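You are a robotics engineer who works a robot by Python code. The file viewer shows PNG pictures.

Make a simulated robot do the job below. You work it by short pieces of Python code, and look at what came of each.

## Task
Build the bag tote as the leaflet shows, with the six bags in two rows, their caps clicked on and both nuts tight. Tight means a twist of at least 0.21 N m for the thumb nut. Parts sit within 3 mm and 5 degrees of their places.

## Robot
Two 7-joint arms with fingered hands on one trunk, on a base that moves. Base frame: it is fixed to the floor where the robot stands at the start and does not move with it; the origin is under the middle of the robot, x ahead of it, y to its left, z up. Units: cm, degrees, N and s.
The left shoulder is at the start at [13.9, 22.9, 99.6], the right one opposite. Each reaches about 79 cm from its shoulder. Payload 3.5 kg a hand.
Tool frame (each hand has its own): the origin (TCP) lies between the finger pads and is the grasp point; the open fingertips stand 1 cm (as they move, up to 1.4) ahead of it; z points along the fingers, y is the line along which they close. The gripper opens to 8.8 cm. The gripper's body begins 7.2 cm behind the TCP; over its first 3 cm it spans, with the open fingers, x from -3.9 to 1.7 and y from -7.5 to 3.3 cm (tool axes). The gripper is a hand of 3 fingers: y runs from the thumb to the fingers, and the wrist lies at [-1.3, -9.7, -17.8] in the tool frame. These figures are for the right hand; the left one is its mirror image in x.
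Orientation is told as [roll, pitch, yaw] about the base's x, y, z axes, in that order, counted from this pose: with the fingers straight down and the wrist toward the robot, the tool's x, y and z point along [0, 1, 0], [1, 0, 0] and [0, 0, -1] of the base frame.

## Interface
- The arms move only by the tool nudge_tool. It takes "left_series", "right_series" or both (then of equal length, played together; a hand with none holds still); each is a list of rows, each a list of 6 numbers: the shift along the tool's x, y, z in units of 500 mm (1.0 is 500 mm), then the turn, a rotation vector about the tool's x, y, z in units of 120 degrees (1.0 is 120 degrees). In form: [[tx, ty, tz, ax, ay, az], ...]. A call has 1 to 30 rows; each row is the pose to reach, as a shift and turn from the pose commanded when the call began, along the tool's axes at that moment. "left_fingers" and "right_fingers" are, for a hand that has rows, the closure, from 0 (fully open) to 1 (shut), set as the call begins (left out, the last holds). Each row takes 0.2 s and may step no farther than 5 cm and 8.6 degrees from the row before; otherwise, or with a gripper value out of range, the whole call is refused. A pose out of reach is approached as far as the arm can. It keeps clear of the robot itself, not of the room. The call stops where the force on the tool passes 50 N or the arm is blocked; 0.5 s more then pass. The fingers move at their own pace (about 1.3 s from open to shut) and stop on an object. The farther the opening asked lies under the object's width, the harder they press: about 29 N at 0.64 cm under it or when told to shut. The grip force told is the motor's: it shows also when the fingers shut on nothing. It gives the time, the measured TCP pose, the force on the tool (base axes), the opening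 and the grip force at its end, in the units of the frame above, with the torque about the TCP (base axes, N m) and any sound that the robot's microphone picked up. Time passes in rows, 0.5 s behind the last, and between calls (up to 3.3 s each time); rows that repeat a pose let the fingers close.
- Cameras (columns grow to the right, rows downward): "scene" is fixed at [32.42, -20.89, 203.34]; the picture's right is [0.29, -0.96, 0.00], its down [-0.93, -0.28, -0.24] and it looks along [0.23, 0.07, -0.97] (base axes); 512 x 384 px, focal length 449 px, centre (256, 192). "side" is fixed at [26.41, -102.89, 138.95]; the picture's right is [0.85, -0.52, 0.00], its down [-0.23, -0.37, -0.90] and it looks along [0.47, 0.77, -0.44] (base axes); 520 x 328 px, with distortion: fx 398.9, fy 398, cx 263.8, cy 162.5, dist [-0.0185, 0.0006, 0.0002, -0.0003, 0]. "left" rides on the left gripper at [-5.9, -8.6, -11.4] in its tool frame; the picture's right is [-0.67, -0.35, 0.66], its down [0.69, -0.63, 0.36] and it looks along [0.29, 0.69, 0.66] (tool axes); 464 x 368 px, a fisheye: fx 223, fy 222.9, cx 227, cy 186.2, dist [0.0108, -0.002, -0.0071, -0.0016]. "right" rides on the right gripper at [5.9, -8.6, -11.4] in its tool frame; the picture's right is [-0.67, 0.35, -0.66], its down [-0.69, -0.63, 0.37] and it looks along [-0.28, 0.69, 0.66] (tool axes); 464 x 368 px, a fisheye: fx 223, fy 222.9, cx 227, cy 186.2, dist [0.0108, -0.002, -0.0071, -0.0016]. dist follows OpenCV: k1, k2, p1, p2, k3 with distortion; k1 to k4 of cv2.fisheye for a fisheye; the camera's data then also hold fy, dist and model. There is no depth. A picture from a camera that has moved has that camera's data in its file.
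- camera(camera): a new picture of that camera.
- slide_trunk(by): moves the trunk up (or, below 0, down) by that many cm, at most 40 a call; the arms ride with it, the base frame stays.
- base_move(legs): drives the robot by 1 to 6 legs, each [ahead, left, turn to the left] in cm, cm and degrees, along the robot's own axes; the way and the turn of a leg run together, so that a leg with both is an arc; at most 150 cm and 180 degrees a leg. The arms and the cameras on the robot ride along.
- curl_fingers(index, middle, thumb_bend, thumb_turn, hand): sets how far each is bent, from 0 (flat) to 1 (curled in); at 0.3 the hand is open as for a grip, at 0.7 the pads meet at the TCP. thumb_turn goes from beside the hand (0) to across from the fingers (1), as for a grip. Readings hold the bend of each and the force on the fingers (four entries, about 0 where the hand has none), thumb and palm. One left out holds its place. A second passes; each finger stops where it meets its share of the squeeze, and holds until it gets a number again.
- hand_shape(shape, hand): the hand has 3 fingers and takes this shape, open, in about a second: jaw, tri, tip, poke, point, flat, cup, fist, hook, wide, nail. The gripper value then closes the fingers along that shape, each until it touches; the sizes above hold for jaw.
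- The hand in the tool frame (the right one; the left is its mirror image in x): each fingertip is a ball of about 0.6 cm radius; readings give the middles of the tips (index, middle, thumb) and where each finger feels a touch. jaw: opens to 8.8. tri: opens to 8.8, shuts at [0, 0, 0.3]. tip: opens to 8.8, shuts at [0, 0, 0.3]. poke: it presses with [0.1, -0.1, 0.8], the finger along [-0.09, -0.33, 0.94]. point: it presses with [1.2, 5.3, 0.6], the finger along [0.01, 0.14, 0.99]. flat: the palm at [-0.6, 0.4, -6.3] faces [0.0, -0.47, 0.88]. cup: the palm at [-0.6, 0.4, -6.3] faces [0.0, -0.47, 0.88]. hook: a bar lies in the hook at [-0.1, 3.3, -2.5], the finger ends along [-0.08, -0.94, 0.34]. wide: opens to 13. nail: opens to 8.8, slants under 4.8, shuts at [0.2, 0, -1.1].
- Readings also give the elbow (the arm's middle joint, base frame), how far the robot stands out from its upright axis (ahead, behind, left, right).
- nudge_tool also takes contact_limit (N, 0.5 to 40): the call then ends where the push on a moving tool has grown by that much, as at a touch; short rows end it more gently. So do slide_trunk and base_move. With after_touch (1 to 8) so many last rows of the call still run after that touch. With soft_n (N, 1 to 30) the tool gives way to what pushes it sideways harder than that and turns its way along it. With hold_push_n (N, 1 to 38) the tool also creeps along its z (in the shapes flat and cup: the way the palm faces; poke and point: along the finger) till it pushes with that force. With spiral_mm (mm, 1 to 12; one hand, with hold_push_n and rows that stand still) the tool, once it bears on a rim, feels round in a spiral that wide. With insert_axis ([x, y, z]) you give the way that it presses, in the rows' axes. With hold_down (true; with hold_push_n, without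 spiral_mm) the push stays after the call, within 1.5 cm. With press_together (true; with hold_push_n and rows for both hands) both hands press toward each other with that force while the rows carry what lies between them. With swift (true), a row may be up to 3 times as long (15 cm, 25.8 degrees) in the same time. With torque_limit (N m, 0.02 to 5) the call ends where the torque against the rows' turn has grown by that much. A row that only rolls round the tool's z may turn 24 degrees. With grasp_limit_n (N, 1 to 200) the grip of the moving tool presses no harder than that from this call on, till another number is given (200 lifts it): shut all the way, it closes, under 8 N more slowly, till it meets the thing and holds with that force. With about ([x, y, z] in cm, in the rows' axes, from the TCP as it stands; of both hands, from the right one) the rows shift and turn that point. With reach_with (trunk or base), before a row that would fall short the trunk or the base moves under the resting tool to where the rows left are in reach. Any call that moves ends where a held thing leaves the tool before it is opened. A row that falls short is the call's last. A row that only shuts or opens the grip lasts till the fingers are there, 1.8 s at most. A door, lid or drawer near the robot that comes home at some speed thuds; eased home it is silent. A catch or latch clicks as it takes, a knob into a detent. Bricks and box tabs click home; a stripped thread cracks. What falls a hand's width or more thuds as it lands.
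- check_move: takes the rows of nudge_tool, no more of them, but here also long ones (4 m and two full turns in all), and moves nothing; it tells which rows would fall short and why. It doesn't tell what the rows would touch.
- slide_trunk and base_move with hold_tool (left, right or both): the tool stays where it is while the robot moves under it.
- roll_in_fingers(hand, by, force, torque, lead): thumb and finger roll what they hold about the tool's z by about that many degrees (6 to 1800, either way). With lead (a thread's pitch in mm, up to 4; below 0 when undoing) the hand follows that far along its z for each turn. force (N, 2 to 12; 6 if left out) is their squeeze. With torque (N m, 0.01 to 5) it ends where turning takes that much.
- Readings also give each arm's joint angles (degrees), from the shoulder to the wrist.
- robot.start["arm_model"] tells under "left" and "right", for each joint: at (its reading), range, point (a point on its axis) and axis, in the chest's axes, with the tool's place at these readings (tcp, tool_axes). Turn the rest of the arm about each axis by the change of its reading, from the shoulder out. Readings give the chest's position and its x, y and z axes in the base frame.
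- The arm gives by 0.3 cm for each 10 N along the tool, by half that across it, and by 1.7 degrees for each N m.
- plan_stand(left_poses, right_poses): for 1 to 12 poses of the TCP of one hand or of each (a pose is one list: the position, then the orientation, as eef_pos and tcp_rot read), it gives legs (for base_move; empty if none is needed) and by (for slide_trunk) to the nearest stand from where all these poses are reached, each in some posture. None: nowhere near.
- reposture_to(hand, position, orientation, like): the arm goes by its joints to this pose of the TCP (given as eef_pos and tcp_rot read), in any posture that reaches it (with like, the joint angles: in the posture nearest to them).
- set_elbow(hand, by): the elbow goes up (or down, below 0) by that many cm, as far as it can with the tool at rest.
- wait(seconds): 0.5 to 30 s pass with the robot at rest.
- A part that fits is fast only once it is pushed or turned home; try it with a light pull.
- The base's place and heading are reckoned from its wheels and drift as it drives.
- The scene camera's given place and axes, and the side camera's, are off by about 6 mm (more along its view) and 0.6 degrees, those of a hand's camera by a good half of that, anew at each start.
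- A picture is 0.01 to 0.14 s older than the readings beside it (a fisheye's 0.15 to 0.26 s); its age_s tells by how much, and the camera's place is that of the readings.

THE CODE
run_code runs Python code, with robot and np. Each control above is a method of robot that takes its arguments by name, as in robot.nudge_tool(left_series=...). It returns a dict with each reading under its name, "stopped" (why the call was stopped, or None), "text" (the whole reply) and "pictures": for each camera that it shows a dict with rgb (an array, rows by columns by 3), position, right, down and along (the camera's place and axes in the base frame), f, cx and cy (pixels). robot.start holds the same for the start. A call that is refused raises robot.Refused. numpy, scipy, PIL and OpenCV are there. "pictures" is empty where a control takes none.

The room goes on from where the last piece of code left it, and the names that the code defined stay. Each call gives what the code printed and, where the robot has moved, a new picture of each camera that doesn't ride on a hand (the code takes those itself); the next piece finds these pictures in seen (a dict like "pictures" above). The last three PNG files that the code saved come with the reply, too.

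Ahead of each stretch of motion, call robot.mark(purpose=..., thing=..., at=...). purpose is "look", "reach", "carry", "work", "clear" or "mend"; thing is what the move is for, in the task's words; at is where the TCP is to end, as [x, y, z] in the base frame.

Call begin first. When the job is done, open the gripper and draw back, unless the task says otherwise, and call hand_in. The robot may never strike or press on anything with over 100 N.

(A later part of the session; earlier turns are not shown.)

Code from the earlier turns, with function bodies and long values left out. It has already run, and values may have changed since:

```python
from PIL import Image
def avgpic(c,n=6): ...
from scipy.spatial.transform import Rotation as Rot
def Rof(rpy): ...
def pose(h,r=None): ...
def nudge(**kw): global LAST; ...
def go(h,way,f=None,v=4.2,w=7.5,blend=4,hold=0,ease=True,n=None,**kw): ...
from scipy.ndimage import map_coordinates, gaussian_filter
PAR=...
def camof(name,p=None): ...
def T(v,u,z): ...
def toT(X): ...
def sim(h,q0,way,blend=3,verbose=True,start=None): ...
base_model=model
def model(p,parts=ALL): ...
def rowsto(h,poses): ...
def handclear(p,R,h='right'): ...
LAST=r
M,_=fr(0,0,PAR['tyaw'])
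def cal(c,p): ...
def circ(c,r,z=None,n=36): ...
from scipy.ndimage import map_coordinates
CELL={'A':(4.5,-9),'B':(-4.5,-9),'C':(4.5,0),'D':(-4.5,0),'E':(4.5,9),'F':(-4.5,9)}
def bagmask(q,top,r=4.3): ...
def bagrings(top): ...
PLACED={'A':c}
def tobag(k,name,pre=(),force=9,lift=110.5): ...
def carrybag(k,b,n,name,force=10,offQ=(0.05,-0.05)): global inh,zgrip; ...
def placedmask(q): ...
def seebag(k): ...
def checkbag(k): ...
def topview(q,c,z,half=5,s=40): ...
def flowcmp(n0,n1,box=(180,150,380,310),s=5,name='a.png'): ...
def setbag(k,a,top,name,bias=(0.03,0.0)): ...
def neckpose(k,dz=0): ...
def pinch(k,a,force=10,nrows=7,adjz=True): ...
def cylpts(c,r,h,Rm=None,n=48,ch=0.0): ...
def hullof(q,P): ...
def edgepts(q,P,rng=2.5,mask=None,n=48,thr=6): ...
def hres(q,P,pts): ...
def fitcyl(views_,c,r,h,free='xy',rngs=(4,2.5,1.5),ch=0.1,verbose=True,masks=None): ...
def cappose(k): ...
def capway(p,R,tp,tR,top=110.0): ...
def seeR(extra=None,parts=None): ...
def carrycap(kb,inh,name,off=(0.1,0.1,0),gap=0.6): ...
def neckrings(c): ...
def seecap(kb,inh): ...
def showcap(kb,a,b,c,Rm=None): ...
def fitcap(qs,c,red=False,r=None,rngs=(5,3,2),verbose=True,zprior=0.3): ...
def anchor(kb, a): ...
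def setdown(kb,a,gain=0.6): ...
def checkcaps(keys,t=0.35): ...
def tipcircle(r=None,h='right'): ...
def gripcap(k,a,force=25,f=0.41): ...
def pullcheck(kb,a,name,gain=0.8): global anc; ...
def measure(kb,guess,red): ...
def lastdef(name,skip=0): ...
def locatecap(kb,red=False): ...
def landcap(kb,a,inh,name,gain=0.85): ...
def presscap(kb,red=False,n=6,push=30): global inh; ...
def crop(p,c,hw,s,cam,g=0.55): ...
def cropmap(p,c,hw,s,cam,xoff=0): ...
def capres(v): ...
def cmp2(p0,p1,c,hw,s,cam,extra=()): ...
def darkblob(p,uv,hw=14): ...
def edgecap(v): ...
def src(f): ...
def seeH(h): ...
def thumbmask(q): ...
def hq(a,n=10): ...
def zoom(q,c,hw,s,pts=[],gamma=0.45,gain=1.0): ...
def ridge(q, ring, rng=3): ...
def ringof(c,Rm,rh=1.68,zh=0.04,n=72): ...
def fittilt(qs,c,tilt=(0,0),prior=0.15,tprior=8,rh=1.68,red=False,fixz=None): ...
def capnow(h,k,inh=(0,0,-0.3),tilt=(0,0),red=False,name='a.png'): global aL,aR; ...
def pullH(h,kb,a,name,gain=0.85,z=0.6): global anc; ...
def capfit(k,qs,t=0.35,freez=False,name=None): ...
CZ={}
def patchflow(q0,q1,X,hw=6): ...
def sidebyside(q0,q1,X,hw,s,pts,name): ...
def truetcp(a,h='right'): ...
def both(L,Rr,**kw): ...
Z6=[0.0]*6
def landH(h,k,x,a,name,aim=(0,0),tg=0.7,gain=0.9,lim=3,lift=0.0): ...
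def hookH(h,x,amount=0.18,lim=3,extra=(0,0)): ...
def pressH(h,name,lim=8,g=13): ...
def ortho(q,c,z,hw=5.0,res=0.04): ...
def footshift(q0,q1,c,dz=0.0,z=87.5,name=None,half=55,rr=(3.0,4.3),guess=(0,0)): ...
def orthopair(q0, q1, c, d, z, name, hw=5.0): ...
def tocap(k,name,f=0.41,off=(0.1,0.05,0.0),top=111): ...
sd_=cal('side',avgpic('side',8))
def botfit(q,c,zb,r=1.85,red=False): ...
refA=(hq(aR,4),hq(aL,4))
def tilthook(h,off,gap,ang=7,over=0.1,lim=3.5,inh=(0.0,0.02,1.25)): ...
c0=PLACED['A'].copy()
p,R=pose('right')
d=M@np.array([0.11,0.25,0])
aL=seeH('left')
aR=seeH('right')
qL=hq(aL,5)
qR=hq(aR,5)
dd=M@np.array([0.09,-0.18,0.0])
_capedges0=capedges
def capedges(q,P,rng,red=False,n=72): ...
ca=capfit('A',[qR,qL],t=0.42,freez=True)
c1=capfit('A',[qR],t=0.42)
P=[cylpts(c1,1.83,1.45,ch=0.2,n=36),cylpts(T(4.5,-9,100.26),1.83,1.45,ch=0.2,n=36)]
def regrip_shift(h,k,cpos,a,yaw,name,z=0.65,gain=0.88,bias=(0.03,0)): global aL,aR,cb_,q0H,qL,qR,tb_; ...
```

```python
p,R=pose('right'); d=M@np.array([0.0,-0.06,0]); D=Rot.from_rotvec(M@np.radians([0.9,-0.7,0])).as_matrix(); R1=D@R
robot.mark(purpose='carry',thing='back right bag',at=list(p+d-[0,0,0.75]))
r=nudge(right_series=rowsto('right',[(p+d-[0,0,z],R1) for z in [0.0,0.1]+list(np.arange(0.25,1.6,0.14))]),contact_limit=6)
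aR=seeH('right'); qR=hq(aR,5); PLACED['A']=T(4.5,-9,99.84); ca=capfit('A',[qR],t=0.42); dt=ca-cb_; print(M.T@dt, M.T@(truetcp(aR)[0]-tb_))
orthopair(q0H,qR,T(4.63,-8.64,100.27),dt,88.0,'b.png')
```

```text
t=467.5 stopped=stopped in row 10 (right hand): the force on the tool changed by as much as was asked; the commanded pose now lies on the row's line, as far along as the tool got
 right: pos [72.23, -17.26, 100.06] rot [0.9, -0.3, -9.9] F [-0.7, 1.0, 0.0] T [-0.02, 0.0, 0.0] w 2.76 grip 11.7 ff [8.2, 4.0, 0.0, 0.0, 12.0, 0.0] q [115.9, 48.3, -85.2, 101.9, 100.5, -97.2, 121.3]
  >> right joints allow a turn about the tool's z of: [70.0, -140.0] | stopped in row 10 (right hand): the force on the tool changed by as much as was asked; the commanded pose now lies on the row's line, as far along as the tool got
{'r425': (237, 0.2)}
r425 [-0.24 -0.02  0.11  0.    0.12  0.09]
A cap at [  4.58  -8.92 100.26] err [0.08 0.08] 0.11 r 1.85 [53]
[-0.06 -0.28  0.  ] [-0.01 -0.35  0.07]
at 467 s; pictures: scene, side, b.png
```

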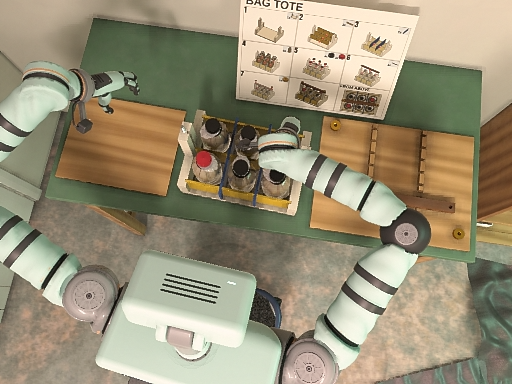

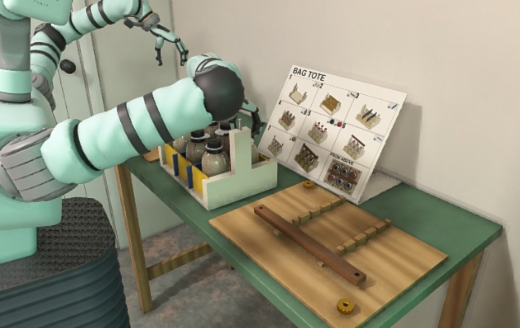

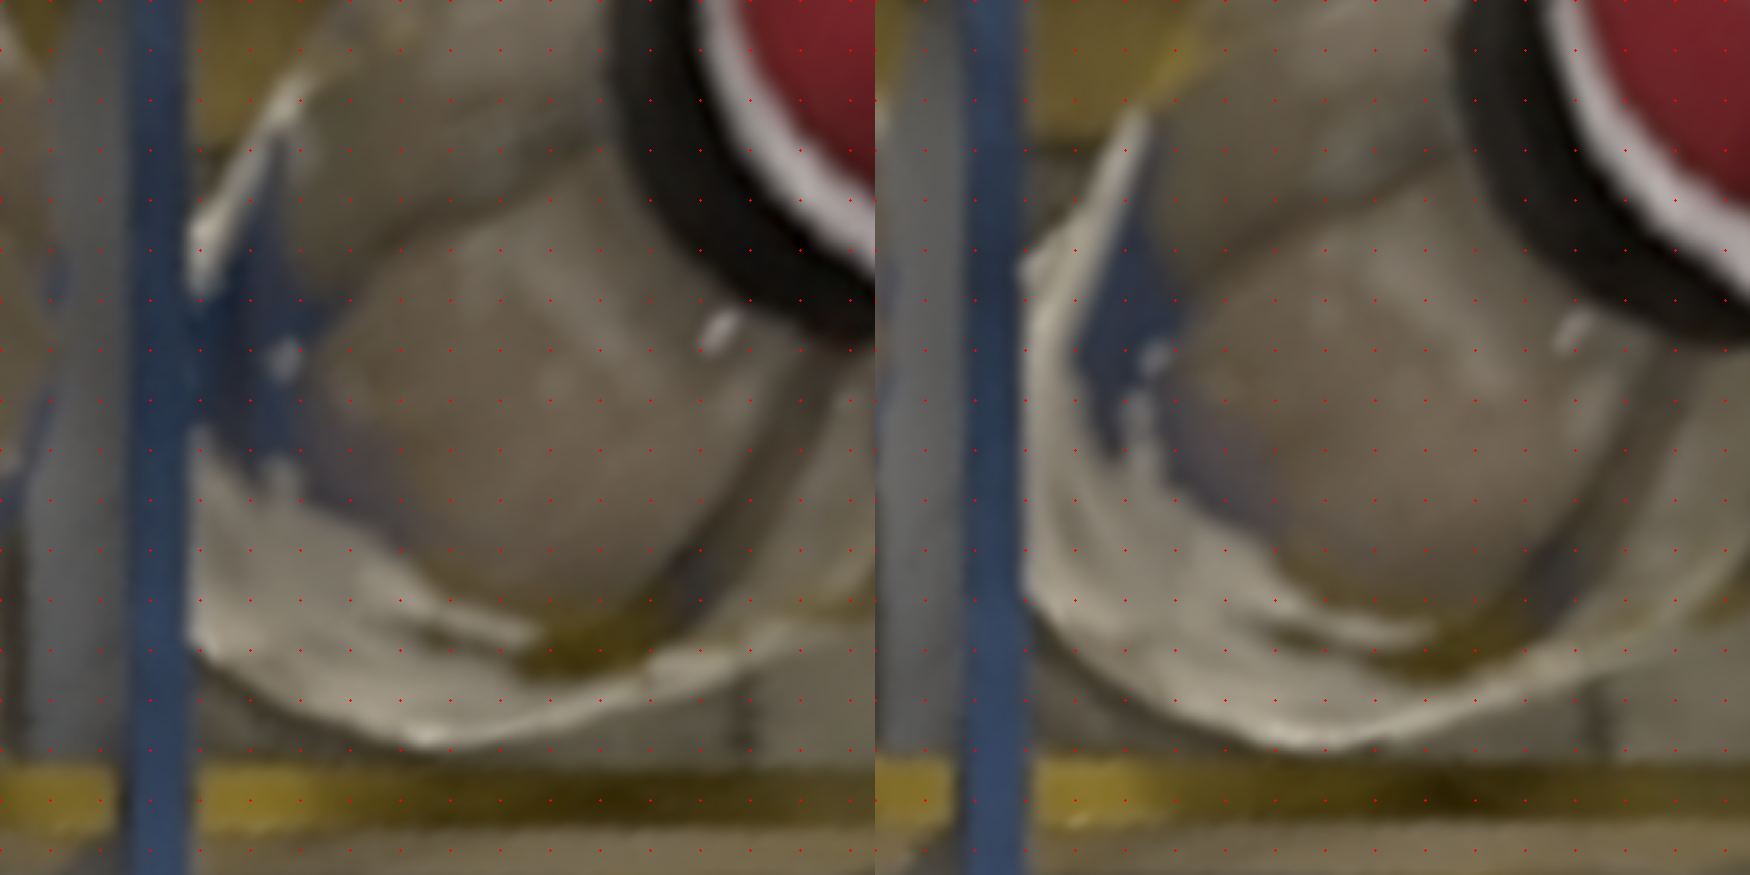

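```python
robot.mark(purpose='clear',thing='back right bag',at=list(pose('right')[0]))
r=nudge(right_series=[Z6],right_fingers=0.38)
aL=seeH('left'); aR=seeH('right'); qL=hq(aL,5); qR=hq(aR,5)
ca=capfit('A',[qR,qL],t=0.42,freez=True); capfit('A',[qR],t=0.42); CZ['A']=ca; PLACED['A']=np.r_[ca[:2],99.84]
print({k:round(float(v),2) for k,v in PAR.items() if not(k[0] in 'rl' and k[1].isdigit())})
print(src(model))
```

```text
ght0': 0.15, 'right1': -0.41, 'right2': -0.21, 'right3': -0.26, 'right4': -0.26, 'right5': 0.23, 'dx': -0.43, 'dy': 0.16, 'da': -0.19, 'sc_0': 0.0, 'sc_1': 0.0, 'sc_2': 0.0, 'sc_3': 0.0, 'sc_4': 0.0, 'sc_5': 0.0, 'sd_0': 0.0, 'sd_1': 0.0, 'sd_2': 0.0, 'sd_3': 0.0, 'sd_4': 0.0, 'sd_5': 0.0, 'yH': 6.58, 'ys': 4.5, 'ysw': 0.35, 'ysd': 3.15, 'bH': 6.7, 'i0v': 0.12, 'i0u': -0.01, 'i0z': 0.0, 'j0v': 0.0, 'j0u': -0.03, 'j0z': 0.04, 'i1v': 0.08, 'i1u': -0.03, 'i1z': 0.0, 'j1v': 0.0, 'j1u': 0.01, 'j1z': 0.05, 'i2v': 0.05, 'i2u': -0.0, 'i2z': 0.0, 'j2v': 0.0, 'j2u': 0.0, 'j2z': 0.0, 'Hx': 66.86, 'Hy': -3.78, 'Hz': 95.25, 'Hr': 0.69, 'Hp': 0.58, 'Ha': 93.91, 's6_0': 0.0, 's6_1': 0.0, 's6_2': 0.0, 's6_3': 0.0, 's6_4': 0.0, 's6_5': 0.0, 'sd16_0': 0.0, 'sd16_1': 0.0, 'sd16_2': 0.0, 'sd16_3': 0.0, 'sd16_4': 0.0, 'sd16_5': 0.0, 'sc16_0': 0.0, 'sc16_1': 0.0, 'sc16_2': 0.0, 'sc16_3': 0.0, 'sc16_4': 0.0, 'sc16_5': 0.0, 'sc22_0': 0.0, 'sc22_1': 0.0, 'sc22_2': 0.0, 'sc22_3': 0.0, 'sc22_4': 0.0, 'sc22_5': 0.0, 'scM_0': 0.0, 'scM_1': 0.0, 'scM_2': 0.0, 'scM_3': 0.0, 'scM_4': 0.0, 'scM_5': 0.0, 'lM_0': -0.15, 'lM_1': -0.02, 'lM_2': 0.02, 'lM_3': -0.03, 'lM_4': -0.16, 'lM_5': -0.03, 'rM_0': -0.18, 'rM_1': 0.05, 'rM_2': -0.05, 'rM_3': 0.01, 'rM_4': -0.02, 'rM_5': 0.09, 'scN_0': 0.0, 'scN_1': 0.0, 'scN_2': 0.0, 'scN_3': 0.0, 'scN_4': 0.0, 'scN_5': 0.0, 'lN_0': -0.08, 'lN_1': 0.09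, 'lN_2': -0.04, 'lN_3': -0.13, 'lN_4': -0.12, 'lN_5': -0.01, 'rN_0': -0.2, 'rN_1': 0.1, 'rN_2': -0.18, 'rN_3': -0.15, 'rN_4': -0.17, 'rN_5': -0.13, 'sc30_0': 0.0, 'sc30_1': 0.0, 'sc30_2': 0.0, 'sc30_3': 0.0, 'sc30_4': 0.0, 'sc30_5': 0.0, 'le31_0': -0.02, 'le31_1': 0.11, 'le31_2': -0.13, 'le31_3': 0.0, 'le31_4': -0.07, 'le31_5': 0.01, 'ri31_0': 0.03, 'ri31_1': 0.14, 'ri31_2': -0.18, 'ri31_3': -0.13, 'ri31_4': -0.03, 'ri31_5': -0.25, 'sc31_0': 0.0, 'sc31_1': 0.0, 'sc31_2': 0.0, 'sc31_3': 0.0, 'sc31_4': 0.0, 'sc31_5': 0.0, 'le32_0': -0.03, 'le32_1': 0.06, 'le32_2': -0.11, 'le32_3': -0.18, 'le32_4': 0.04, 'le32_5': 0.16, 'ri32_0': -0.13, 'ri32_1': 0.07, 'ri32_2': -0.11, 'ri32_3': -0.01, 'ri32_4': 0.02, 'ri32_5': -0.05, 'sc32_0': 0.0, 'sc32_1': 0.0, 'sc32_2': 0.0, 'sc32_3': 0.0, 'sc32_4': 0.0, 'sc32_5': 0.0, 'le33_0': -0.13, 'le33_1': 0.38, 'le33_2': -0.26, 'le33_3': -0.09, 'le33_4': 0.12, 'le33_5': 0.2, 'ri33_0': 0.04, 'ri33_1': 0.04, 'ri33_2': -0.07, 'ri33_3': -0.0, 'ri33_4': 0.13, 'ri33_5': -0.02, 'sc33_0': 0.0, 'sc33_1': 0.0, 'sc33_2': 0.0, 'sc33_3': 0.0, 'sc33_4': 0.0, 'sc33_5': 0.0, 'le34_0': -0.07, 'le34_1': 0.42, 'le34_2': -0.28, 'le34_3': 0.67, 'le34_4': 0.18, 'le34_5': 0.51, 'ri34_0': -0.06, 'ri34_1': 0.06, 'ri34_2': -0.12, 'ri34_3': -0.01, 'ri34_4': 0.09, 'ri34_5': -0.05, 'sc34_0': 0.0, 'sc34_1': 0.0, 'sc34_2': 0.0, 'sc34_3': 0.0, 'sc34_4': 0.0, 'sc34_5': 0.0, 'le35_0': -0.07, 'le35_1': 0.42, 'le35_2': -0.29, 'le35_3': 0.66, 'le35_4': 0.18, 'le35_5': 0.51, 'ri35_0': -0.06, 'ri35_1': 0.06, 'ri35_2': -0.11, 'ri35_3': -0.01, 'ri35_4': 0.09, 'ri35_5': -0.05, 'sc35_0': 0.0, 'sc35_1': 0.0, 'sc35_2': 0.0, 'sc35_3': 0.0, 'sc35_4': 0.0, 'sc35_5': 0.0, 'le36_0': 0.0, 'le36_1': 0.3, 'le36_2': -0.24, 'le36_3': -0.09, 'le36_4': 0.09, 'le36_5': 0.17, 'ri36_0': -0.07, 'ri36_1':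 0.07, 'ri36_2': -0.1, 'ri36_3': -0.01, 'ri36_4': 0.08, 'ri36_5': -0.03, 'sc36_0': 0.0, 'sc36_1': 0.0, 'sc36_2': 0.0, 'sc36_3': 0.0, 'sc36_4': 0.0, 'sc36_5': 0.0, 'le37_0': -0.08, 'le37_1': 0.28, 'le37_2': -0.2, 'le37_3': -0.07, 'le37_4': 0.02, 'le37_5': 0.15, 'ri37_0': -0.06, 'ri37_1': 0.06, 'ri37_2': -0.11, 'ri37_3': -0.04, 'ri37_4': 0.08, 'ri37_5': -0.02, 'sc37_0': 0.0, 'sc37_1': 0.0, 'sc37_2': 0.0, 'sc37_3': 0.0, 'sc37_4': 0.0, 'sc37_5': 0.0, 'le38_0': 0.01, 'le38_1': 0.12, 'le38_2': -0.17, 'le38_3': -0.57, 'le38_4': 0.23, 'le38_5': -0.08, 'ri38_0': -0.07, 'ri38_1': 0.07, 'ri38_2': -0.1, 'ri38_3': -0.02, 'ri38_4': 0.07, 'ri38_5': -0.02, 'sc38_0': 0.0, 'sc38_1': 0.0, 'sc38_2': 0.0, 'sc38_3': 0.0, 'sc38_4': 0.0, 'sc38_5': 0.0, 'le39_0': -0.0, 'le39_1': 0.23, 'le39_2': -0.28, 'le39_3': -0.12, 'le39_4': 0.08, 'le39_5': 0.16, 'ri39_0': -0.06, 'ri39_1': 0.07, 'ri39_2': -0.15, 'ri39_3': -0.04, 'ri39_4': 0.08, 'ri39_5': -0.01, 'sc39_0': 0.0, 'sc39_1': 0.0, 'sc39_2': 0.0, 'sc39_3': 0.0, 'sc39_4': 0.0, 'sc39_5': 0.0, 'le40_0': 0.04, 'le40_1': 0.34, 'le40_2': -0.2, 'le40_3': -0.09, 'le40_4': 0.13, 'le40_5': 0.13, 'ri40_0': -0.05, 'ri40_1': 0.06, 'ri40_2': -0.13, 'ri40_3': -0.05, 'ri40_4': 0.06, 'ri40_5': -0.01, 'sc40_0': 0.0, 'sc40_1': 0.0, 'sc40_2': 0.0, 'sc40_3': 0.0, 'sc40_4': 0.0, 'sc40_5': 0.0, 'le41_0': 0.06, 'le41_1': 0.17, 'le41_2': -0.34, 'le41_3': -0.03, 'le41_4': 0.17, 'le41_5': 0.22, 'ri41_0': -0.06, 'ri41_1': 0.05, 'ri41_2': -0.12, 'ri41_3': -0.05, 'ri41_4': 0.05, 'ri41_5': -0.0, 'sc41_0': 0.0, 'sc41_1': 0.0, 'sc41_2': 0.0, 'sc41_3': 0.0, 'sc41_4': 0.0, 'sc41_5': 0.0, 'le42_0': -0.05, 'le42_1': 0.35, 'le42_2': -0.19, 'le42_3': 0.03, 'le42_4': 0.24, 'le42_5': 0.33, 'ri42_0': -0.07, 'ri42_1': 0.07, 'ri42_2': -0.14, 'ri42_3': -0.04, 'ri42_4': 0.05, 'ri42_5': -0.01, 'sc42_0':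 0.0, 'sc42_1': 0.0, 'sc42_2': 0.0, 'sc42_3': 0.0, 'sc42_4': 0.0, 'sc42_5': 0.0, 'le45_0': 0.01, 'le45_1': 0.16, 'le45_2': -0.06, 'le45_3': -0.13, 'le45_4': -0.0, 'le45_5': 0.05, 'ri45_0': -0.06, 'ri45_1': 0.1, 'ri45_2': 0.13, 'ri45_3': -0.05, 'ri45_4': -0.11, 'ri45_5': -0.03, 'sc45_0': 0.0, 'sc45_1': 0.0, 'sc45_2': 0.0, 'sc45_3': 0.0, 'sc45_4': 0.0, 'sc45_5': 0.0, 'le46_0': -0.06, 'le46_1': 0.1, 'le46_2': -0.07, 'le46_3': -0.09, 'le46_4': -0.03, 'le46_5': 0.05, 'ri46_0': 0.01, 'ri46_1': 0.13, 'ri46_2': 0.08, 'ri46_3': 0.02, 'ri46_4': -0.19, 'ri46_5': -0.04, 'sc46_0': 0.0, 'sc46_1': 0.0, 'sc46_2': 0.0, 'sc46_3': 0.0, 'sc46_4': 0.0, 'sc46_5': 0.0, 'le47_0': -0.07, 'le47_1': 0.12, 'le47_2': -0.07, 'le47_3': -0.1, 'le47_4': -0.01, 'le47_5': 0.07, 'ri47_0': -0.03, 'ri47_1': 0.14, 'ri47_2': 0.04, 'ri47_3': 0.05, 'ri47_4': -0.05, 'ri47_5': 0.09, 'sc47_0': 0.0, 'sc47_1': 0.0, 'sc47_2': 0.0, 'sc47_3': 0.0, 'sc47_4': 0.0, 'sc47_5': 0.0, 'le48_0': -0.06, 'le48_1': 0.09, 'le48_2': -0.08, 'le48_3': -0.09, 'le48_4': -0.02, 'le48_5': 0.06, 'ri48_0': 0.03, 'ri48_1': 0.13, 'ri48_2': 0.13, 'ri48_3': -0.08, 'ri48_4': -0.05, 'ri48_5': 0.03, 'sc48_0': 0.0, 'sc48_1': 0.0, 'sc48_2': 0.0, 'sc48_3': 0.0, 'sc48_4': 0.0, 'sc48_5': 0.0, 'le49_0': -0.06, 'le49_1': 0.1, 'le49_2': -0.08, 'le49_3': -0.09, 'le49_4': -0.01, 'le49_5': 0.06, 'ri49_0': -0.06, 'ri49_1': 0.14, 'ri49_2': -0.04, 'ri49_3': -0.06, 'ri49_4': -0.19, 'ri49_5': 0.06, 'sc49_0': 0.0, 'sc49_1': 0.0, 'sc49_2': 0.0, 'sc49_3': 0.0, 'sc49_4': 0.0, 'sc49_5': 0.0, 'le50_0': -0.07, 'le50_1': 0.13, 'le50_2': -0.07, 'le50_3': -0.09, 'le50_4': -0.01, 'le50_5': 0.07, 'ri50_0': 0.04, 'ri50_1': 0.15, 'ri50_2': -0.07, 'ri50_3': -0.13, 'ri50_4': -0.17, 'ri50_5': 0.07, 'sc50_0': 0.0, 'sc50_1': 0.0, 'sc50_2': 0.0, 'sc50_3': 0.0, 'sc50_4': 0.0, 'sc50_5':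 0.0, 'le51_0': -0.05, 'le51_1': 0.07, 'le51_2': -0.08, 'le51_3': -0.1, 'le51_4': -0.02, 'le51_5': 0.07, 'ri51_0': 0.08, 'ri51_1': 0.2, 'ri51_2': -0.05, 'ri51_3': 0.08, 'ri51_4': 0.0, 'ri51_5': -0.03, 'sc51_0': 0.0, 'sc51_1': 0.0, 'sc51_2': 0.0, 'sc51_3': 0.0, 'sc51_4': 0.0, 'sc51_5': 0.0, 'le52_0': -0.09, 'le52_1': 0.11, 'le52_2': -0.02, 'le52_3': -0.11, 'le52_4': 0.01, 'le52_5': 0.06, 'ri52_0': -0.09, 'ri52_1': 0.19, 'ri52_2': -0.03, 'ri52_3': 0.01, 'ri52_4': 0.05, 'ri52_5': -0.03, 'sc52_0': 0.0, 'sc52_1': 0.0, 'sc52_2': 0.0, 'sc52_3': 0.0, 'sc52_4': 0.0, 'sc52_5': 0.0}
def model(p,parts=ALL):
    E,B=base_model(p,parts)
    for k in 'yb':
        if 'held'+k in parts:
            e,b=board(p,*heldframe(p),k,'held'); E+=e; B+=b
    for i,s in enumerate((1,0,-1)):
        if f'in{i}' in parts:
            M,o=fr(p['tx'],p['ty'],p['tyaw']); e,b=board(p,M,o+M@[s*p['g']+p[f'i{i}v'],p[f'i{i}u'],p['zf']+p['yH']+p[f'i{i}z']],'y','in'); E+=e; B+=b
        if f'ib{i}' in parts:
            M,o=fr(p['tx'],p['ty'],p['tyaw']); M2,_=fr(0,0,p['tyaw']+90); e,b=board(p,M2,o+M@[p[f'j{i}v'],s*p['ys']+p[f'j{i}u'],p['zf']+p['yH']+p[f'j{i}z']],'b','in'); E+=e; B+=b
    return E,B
at 469 s; pictures: scene, side
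```

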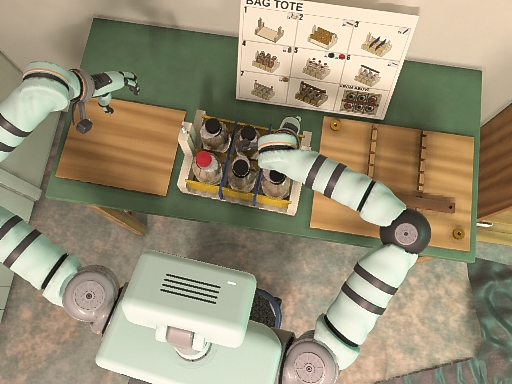

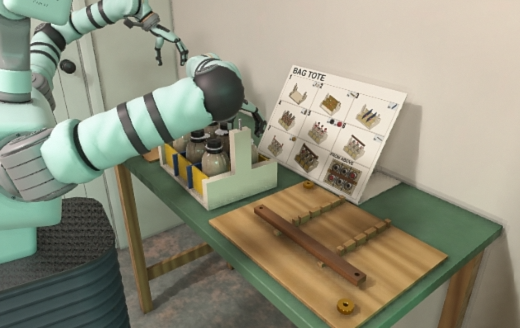

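```python
print(toT(CZ['A']))
print({k:round(float(v),2) for k,v in PAR.items() if '_' not in k})
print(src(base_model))
sc=cal('scene',avgpic('scene',8))
for k in 'ACEF':
    for nm,qs in (('R',[qR]),('L',[qL]),('S',[sc])): print(nm,end=' '); capfit(k,qs,t=0.42)
```

```text
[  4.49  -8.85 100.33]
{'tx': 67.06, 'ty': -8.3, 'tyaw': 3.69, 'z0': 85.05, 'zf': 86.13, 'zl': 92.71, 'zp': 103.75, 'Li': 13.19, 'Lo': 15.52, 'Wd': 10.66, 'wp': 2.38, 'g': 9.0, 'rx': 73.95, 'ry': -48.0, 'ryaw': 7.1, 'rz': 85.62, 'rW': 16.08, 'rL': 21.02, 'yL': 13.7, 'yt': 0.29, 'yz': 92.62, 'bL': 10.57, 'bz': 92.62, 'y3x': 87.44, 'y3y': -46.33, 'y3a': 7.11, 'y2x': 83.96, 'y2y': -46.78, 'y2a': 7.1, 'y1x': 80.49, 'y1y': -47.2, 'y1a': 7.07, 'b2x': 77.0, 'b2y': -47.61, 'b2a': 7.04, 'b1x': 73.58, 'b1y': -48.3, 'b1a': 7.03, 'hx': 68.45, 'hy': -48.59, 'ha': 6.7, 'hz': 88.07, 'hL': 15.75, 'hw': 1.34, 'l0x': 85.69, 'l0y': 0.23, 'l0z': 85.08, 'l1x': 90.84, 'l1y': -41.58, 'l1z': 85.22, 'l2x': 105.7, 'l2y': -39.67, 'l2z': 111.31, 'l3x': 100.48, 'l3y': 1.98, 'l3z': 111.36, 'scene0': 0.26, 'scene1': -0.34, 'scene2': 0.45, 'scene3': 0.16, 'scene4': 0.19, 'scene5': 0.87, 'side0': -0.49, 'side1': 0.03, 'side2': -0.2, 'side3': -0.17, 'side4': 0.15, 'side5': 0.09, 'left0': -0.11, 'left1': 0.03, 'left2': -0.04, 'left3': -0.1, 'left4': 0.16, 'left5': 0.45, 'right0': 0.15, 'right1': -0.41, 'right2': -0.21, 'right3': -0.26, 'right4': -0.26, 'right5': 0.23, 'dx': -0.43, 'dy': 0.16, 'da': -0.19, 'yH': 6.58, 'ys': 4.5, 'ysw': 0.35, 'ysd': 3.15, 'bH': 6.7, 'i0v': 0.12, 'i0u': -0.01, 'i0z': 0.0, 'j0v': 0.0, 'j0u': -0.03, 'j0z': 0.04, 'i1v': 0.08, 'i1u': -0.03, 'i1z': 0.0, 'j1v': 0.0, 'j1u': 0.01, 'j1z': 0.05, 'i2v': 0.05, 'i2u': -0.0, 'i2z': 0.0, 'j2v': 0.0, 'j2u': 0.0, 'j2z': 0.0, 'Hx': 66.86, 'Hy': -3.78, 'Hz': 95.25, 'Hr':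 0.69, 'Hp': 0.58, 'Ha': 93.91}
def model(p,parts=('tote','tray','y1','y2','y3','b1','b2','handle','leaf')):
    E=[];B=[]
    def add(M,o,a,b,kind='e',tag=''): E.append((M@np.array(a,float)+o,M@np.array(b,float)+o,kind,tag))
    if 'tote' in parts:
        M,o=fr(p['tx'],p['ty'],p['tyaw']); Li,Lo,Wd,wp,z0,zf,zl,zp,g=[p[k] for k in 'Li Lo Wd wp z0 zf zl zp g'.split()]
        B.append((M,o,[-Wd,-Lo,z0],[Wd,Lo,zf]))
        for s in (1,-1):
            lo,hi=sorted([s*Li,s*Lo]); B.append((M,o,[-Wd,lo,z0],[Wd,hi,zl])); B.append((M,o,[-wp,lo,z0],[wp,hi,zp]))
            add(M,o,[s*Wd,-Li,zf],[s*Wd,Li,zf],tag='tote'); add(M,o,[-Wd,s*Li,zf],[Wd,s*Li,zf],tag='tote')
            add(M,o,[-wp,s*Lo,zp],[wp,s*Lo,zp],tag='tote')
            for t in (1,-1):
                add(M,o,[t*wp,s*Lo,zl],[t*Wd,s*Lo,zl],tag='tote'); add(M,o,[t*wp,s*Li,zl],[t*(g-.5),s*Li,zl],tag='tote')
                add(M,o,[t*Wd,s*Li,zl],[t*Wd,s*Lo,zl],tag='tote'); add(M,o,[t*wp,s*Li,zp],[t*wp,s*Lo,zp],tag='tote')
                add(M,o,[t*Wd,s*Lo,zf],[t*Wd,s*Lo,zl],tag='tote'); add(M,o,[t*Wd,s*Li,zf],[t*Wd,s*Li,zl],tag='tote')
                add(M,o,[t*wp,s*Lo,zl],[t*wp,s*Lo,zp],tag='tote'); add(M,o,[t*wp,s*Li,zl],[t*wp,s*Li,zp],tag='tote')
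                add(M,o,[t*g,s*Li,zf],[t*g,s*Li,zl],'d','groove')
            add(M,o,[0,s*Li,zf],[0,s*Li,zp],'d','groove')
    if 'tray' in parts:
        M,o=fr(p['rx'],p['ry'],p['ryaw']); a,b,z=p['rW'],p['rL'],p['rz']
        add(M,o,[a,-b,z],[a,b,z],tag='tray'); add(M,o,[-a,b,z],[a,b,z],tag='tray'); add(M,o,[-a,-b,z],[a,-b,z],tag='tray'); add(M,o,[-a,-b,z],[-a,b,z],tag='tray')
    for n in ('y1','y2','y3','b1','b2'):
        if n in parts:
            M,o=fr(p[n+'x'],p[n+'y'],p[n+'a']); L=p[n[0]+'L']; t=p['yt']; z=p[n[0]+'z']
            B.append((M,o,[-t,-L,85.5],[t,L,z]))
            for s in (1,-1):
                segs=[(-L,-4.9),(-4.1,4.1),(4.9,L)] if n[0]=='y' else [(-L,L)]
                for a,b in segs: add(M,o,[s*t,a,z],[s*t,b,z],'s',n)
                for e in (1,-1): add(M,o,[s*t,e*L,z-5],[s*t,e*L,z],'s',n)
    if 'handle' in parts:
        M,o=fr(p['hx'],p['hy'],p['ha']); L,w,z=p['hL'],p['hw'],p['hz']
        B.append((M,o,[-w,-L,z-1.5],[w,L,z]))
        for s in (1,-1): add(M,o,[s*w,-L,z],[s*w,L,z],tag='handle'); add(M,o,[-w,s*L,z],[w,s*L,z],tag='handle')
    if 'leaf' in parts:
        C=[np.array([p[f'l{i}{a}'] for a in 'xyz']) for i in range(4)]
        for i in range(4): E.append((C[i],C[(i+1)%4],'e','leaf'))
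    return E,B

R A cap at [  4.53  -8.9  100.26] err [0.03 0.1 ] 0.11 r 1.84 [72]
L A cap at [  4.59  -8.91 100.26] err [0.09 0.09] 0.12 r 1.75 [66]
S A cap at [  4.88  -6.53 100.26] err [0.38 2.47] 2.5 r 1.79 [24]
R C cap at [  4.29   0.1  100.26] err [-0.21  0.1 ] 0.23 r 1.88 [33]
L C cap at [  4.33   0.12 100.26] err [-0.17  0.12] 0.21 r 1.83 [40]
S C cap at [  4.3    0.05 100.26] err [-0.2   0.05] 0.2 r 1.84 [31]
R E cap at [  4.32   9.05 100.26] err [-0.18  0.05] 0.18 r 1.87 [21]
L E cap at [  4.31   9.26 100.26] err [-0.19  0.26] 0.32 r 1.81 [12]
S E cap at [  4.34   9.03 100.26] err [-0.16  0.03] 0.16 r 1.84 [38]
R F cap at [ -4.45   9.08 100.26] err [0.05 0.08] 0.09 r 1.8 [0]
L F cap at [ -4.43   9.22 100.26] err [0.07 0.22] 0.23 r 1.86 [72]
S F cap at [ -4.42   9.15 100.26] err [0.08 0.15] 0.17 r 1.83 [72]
at 469 s; pictures: none, as the robot has not moved
```

```python
def studpts(c,r=0.3,top=106.7): return np.vstack([circ(np.r_[c[:2],z],r)[::3] for z in (103.75,top)]+[np.array([[c[0],c[1],z] for z in np.arange(103.75,top,0.3)])])
def tile(items,hw,s,name,cols=4,gamma=0.8):
    ims=[zoom(q,c,hw,s,P,gamma=gamma) for q,c,P in items]
    while len(ims)%cols: ims.append(np.zeros_like(ims[0]))
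    Image.fromarray(np.vstack([np.hstack(ims[i:i+cols]) for i in range(0,len(ims),cols)])).save(name)
SR=T(0,-14.45,105.2); SL=T(0,14.45,105.2)
tile([(camof(n_),SR,[studpts(SR)]) for n_ in ('r369','r421','r339','l410')]+[(camof(n_),SL,[studpts(SL)]) for n_ in ('l338','l420','l358','r369')],32,7,'a.png')
tile([(sc,SL,[studpts(SL)]),(camof('r390'),SL,[studpts(SL)]),(sd_,SR,[studpts(SR)]),(sd_,SL,[studpts(SL)])],16,14,'b.png')
```

```text
at 469 s; pictures: a.png, b.png
```

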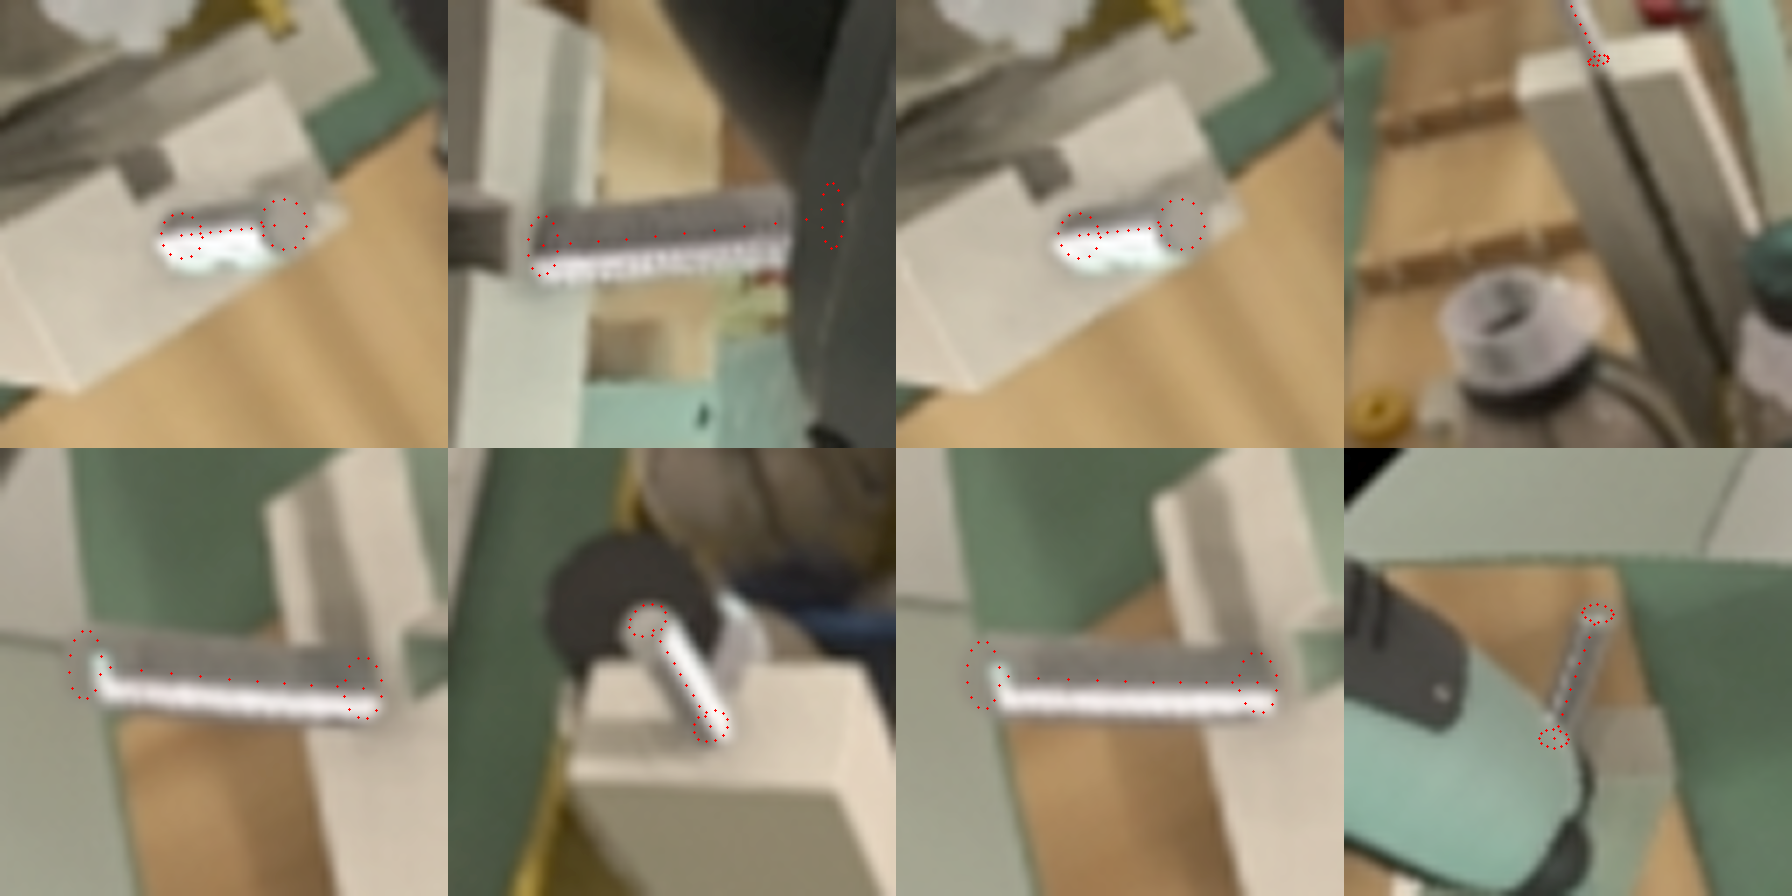

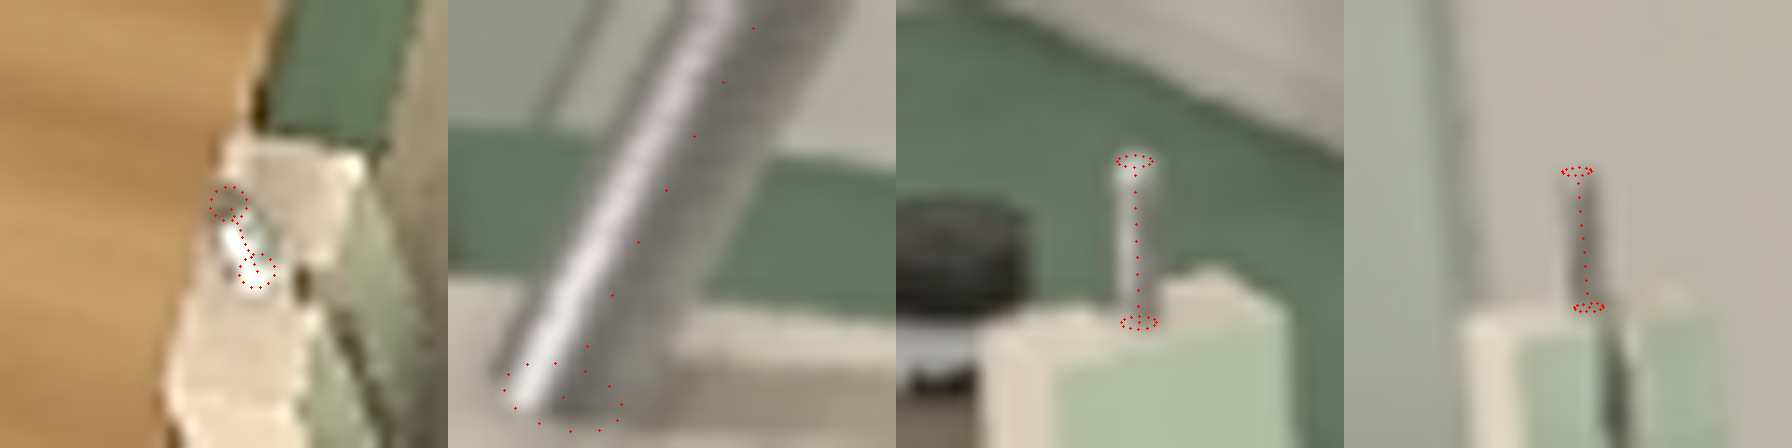

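```python
cC=T(4.30,0.09,100.27); p,R=pose('right'); pt,Rt=truetcp(aR); tR=Rof([0,0,5]); g=np.r_[cC[:2],100.0]+(p-pt)*[1,1,0]*0.5
way=[(p+[0,0,2.9],Rof([0,0,-8])),(np.r_[g[:2],102.9],tR),(g,tR)]
sim('right',LAST['right_joint angles'],way,blend=1.3); print(handclear(g,tR))
robot.mark(purpose='reach',thing='back middle bag, to centre it',at=list(g))
r=go('right',way,v=2.0,blend=1.3,hold=1)
aR=seeH('right'); pt,Rt=truetcp(aR); print(Rt.T@(cC-pt)); qR=hq(aR,4); PLACED['C']=np.r_[cC[:2],99.84]; capfit('C',[qR],t=0.42)
Image.fromarray(qR['rgb']).resize((1392,1104),Image.BICUBIC).save('a.png')
```

```text
[115.  36. -81.  93.  98. -93. 109.] elbow [ 54.03 -37.85 119.46] min clear [17.5 15.  10.8  9.7] margin 43
{'knuckle': 11.1, 'palm': 10.1, 'flange': 10.6, 'wrist': 13.2, 'cam': 8.5}
t=471.3 stopped=None
 right: pos [71.26, -8.05, 99.85] rot [0.1, 0.2, 4.7] F [-0.1, -0.4, -0.8] T [-0.01, -0.02, 0.02] w 5.36 grip 0.0 ff [0.0, 0.1, 0.0, 0.0, 0.1, 0.1] q [115.7, 35.9, -81.4, 93.2, 98.2, -93.0, 109.3]
  >> right joints allow a turn about the tool's z of: [70.0, -130.0]
{'r428': (196, 0.16)}
r428 [-0.21 -0.04  0.15  0.17  0.2   0.09]
[-0.05 -0.03 -0.44]
C cap at [  4.28   0.12 100.26] err [-0.22  0.12] 0.25 r 1.87 [29]
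at 471 s; pictures: scene, side, a.png
```

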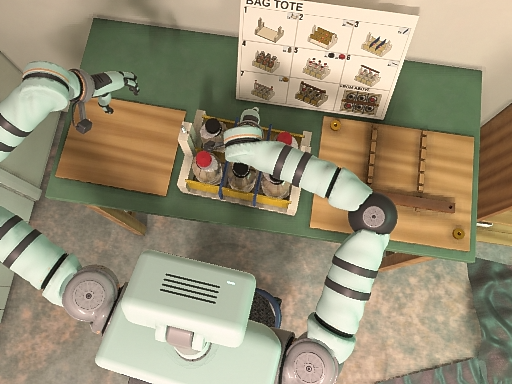

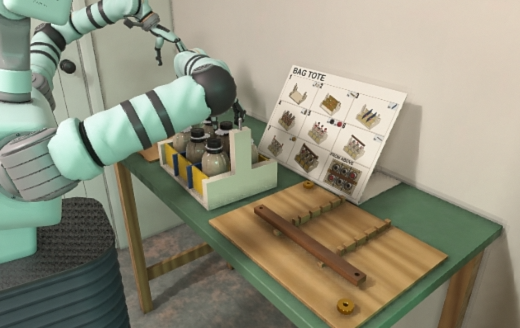

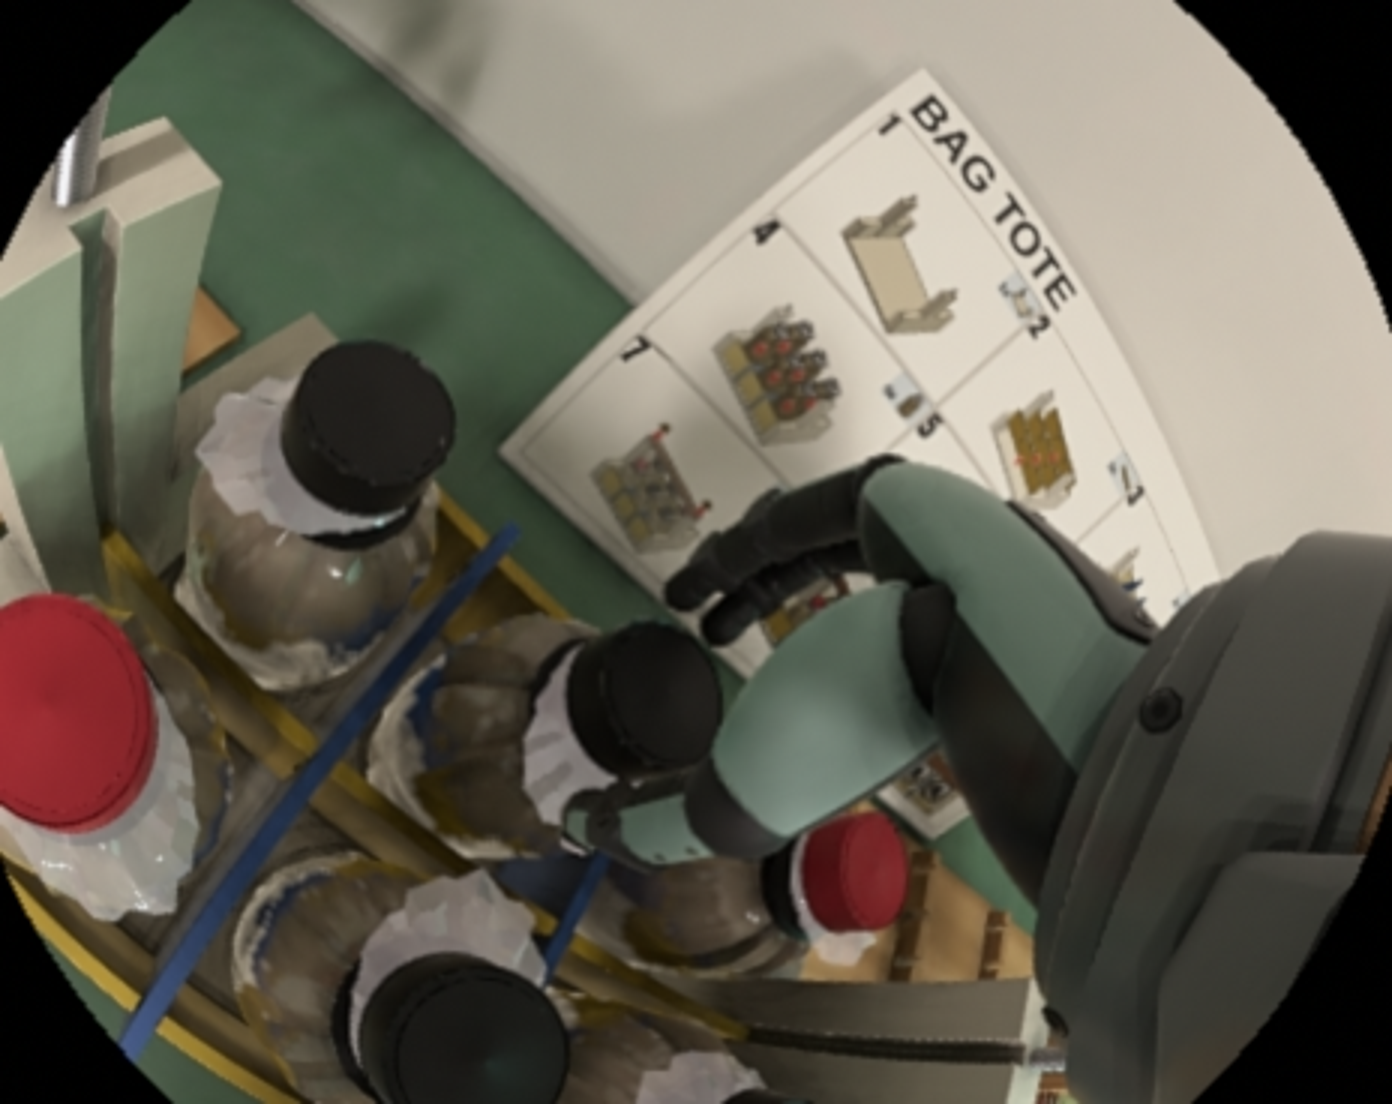

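```python
capfit('E',[qR],t=0.42); capfit('F',[qR],t=0.42); capfit('A',[qR],t=0.42)
def regrip_shift(h,k,cpos,a,name,z=0.6,gain=0.9,bias=(0.03,0)):
    global q0H,cb_,tb_,aL,aR,qL,qR,cp_
    PLACED[k]=np.r_[cpos[:2],99.84]; cp_=cpos
    robot.mark(purpose='carry',thing=name,at=list(T(*CELL[k],100.0)))
    tb_,Rt=truetcp(a); q0H=hq(a,4); cb_=capfit(k,[q0H],t=0.42); print('in tool',Rt.T@(cpos-tb_))
    d=T(CELL[k][0]+bias[0],CELL[k][1]+bias[1],0)-cpos; d[2]=0; d*=gain; p1,R1=pose(h)
    r=nudge(**{h+'_series':rowsto(h,[(p1,R1)]*8+[(p1+[0,0,z*0.5],R1),(p1+[0,0,z],R1),(p1+[0,0,z]+d*0.5,R1),(p1+[0,0,z]+d,R1),(p1+[0,0,z]+d,R1)]),h+'_fingers':1.0},grasp_limit_n=12)
    a=seeH(h); q=hq(a,4)
    dt=truetcp(a)[0]-tb_; print('tcp moved',M.T@dt,'-> bag if rigid',toT(cpos+dt))
    PLACED[k]=np.r_[(cpos+dt)[:2],99.84]; ca=capfit(k,[q],t=0.42+dt[2]-0.05); print('cap moved',M.T@(ca-cb_))
    orthopair(q0H,q,cpos,dt-[0,0,0.05],88.0,'b.png')
regrip_shift('right','C',cC,aR,'back middle bag')
```

```text
E cap at [  4.34   9.02 100.26] err [-0.16  0.02] 0.16 r 1.88 [42]
F cap at [ -4.43   9.12 100.26] err [0.07 0.12] 0.14 r 1.87 [45]
A cap at [  4.53  -8.89 100.26] err [0.03 0.11] 0.12 r 1.84 [72]
C cap at [  4.3    0.11 100.26] err [-0.2   0.11] 0.23 r 1.89 [30]
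in tool [-0.05 -0.03 -0.44]
t=475.2 stopped=None
 right: pos [71.53, -8.13, 100.57] rot [-0.1, 0.2, 4.6] F [-0.4, 0.7, -3.0] T [0.01, -0.02, 0.04] w 2.91 grip 12.3 ff [6.9, 2.9, 0.0, 0.0, 9.9, 0.0] q [116.1, 36.1, -81.1, 92.6, 99.0, -93.3, 108.6]
  >> right joints allow a turn about the tool's z of: [70.0, -130.0]
{'r429': (210, 0.16)}
r429 [-0.21  0.03  0.13  0.13  0.11  0.08]
tcp moved [ 0.23 -0.07  0.56] -> bag if rigid [  4.53   0.02 100.83]
C cap at [  4.5   -0.02 100.77] err [-0.   -0.02] 0.02 r 1.89 [33]
cap moved [ 0.2  -0.13  0.51]
at 475 s; pictures: scene, side, b.png
```

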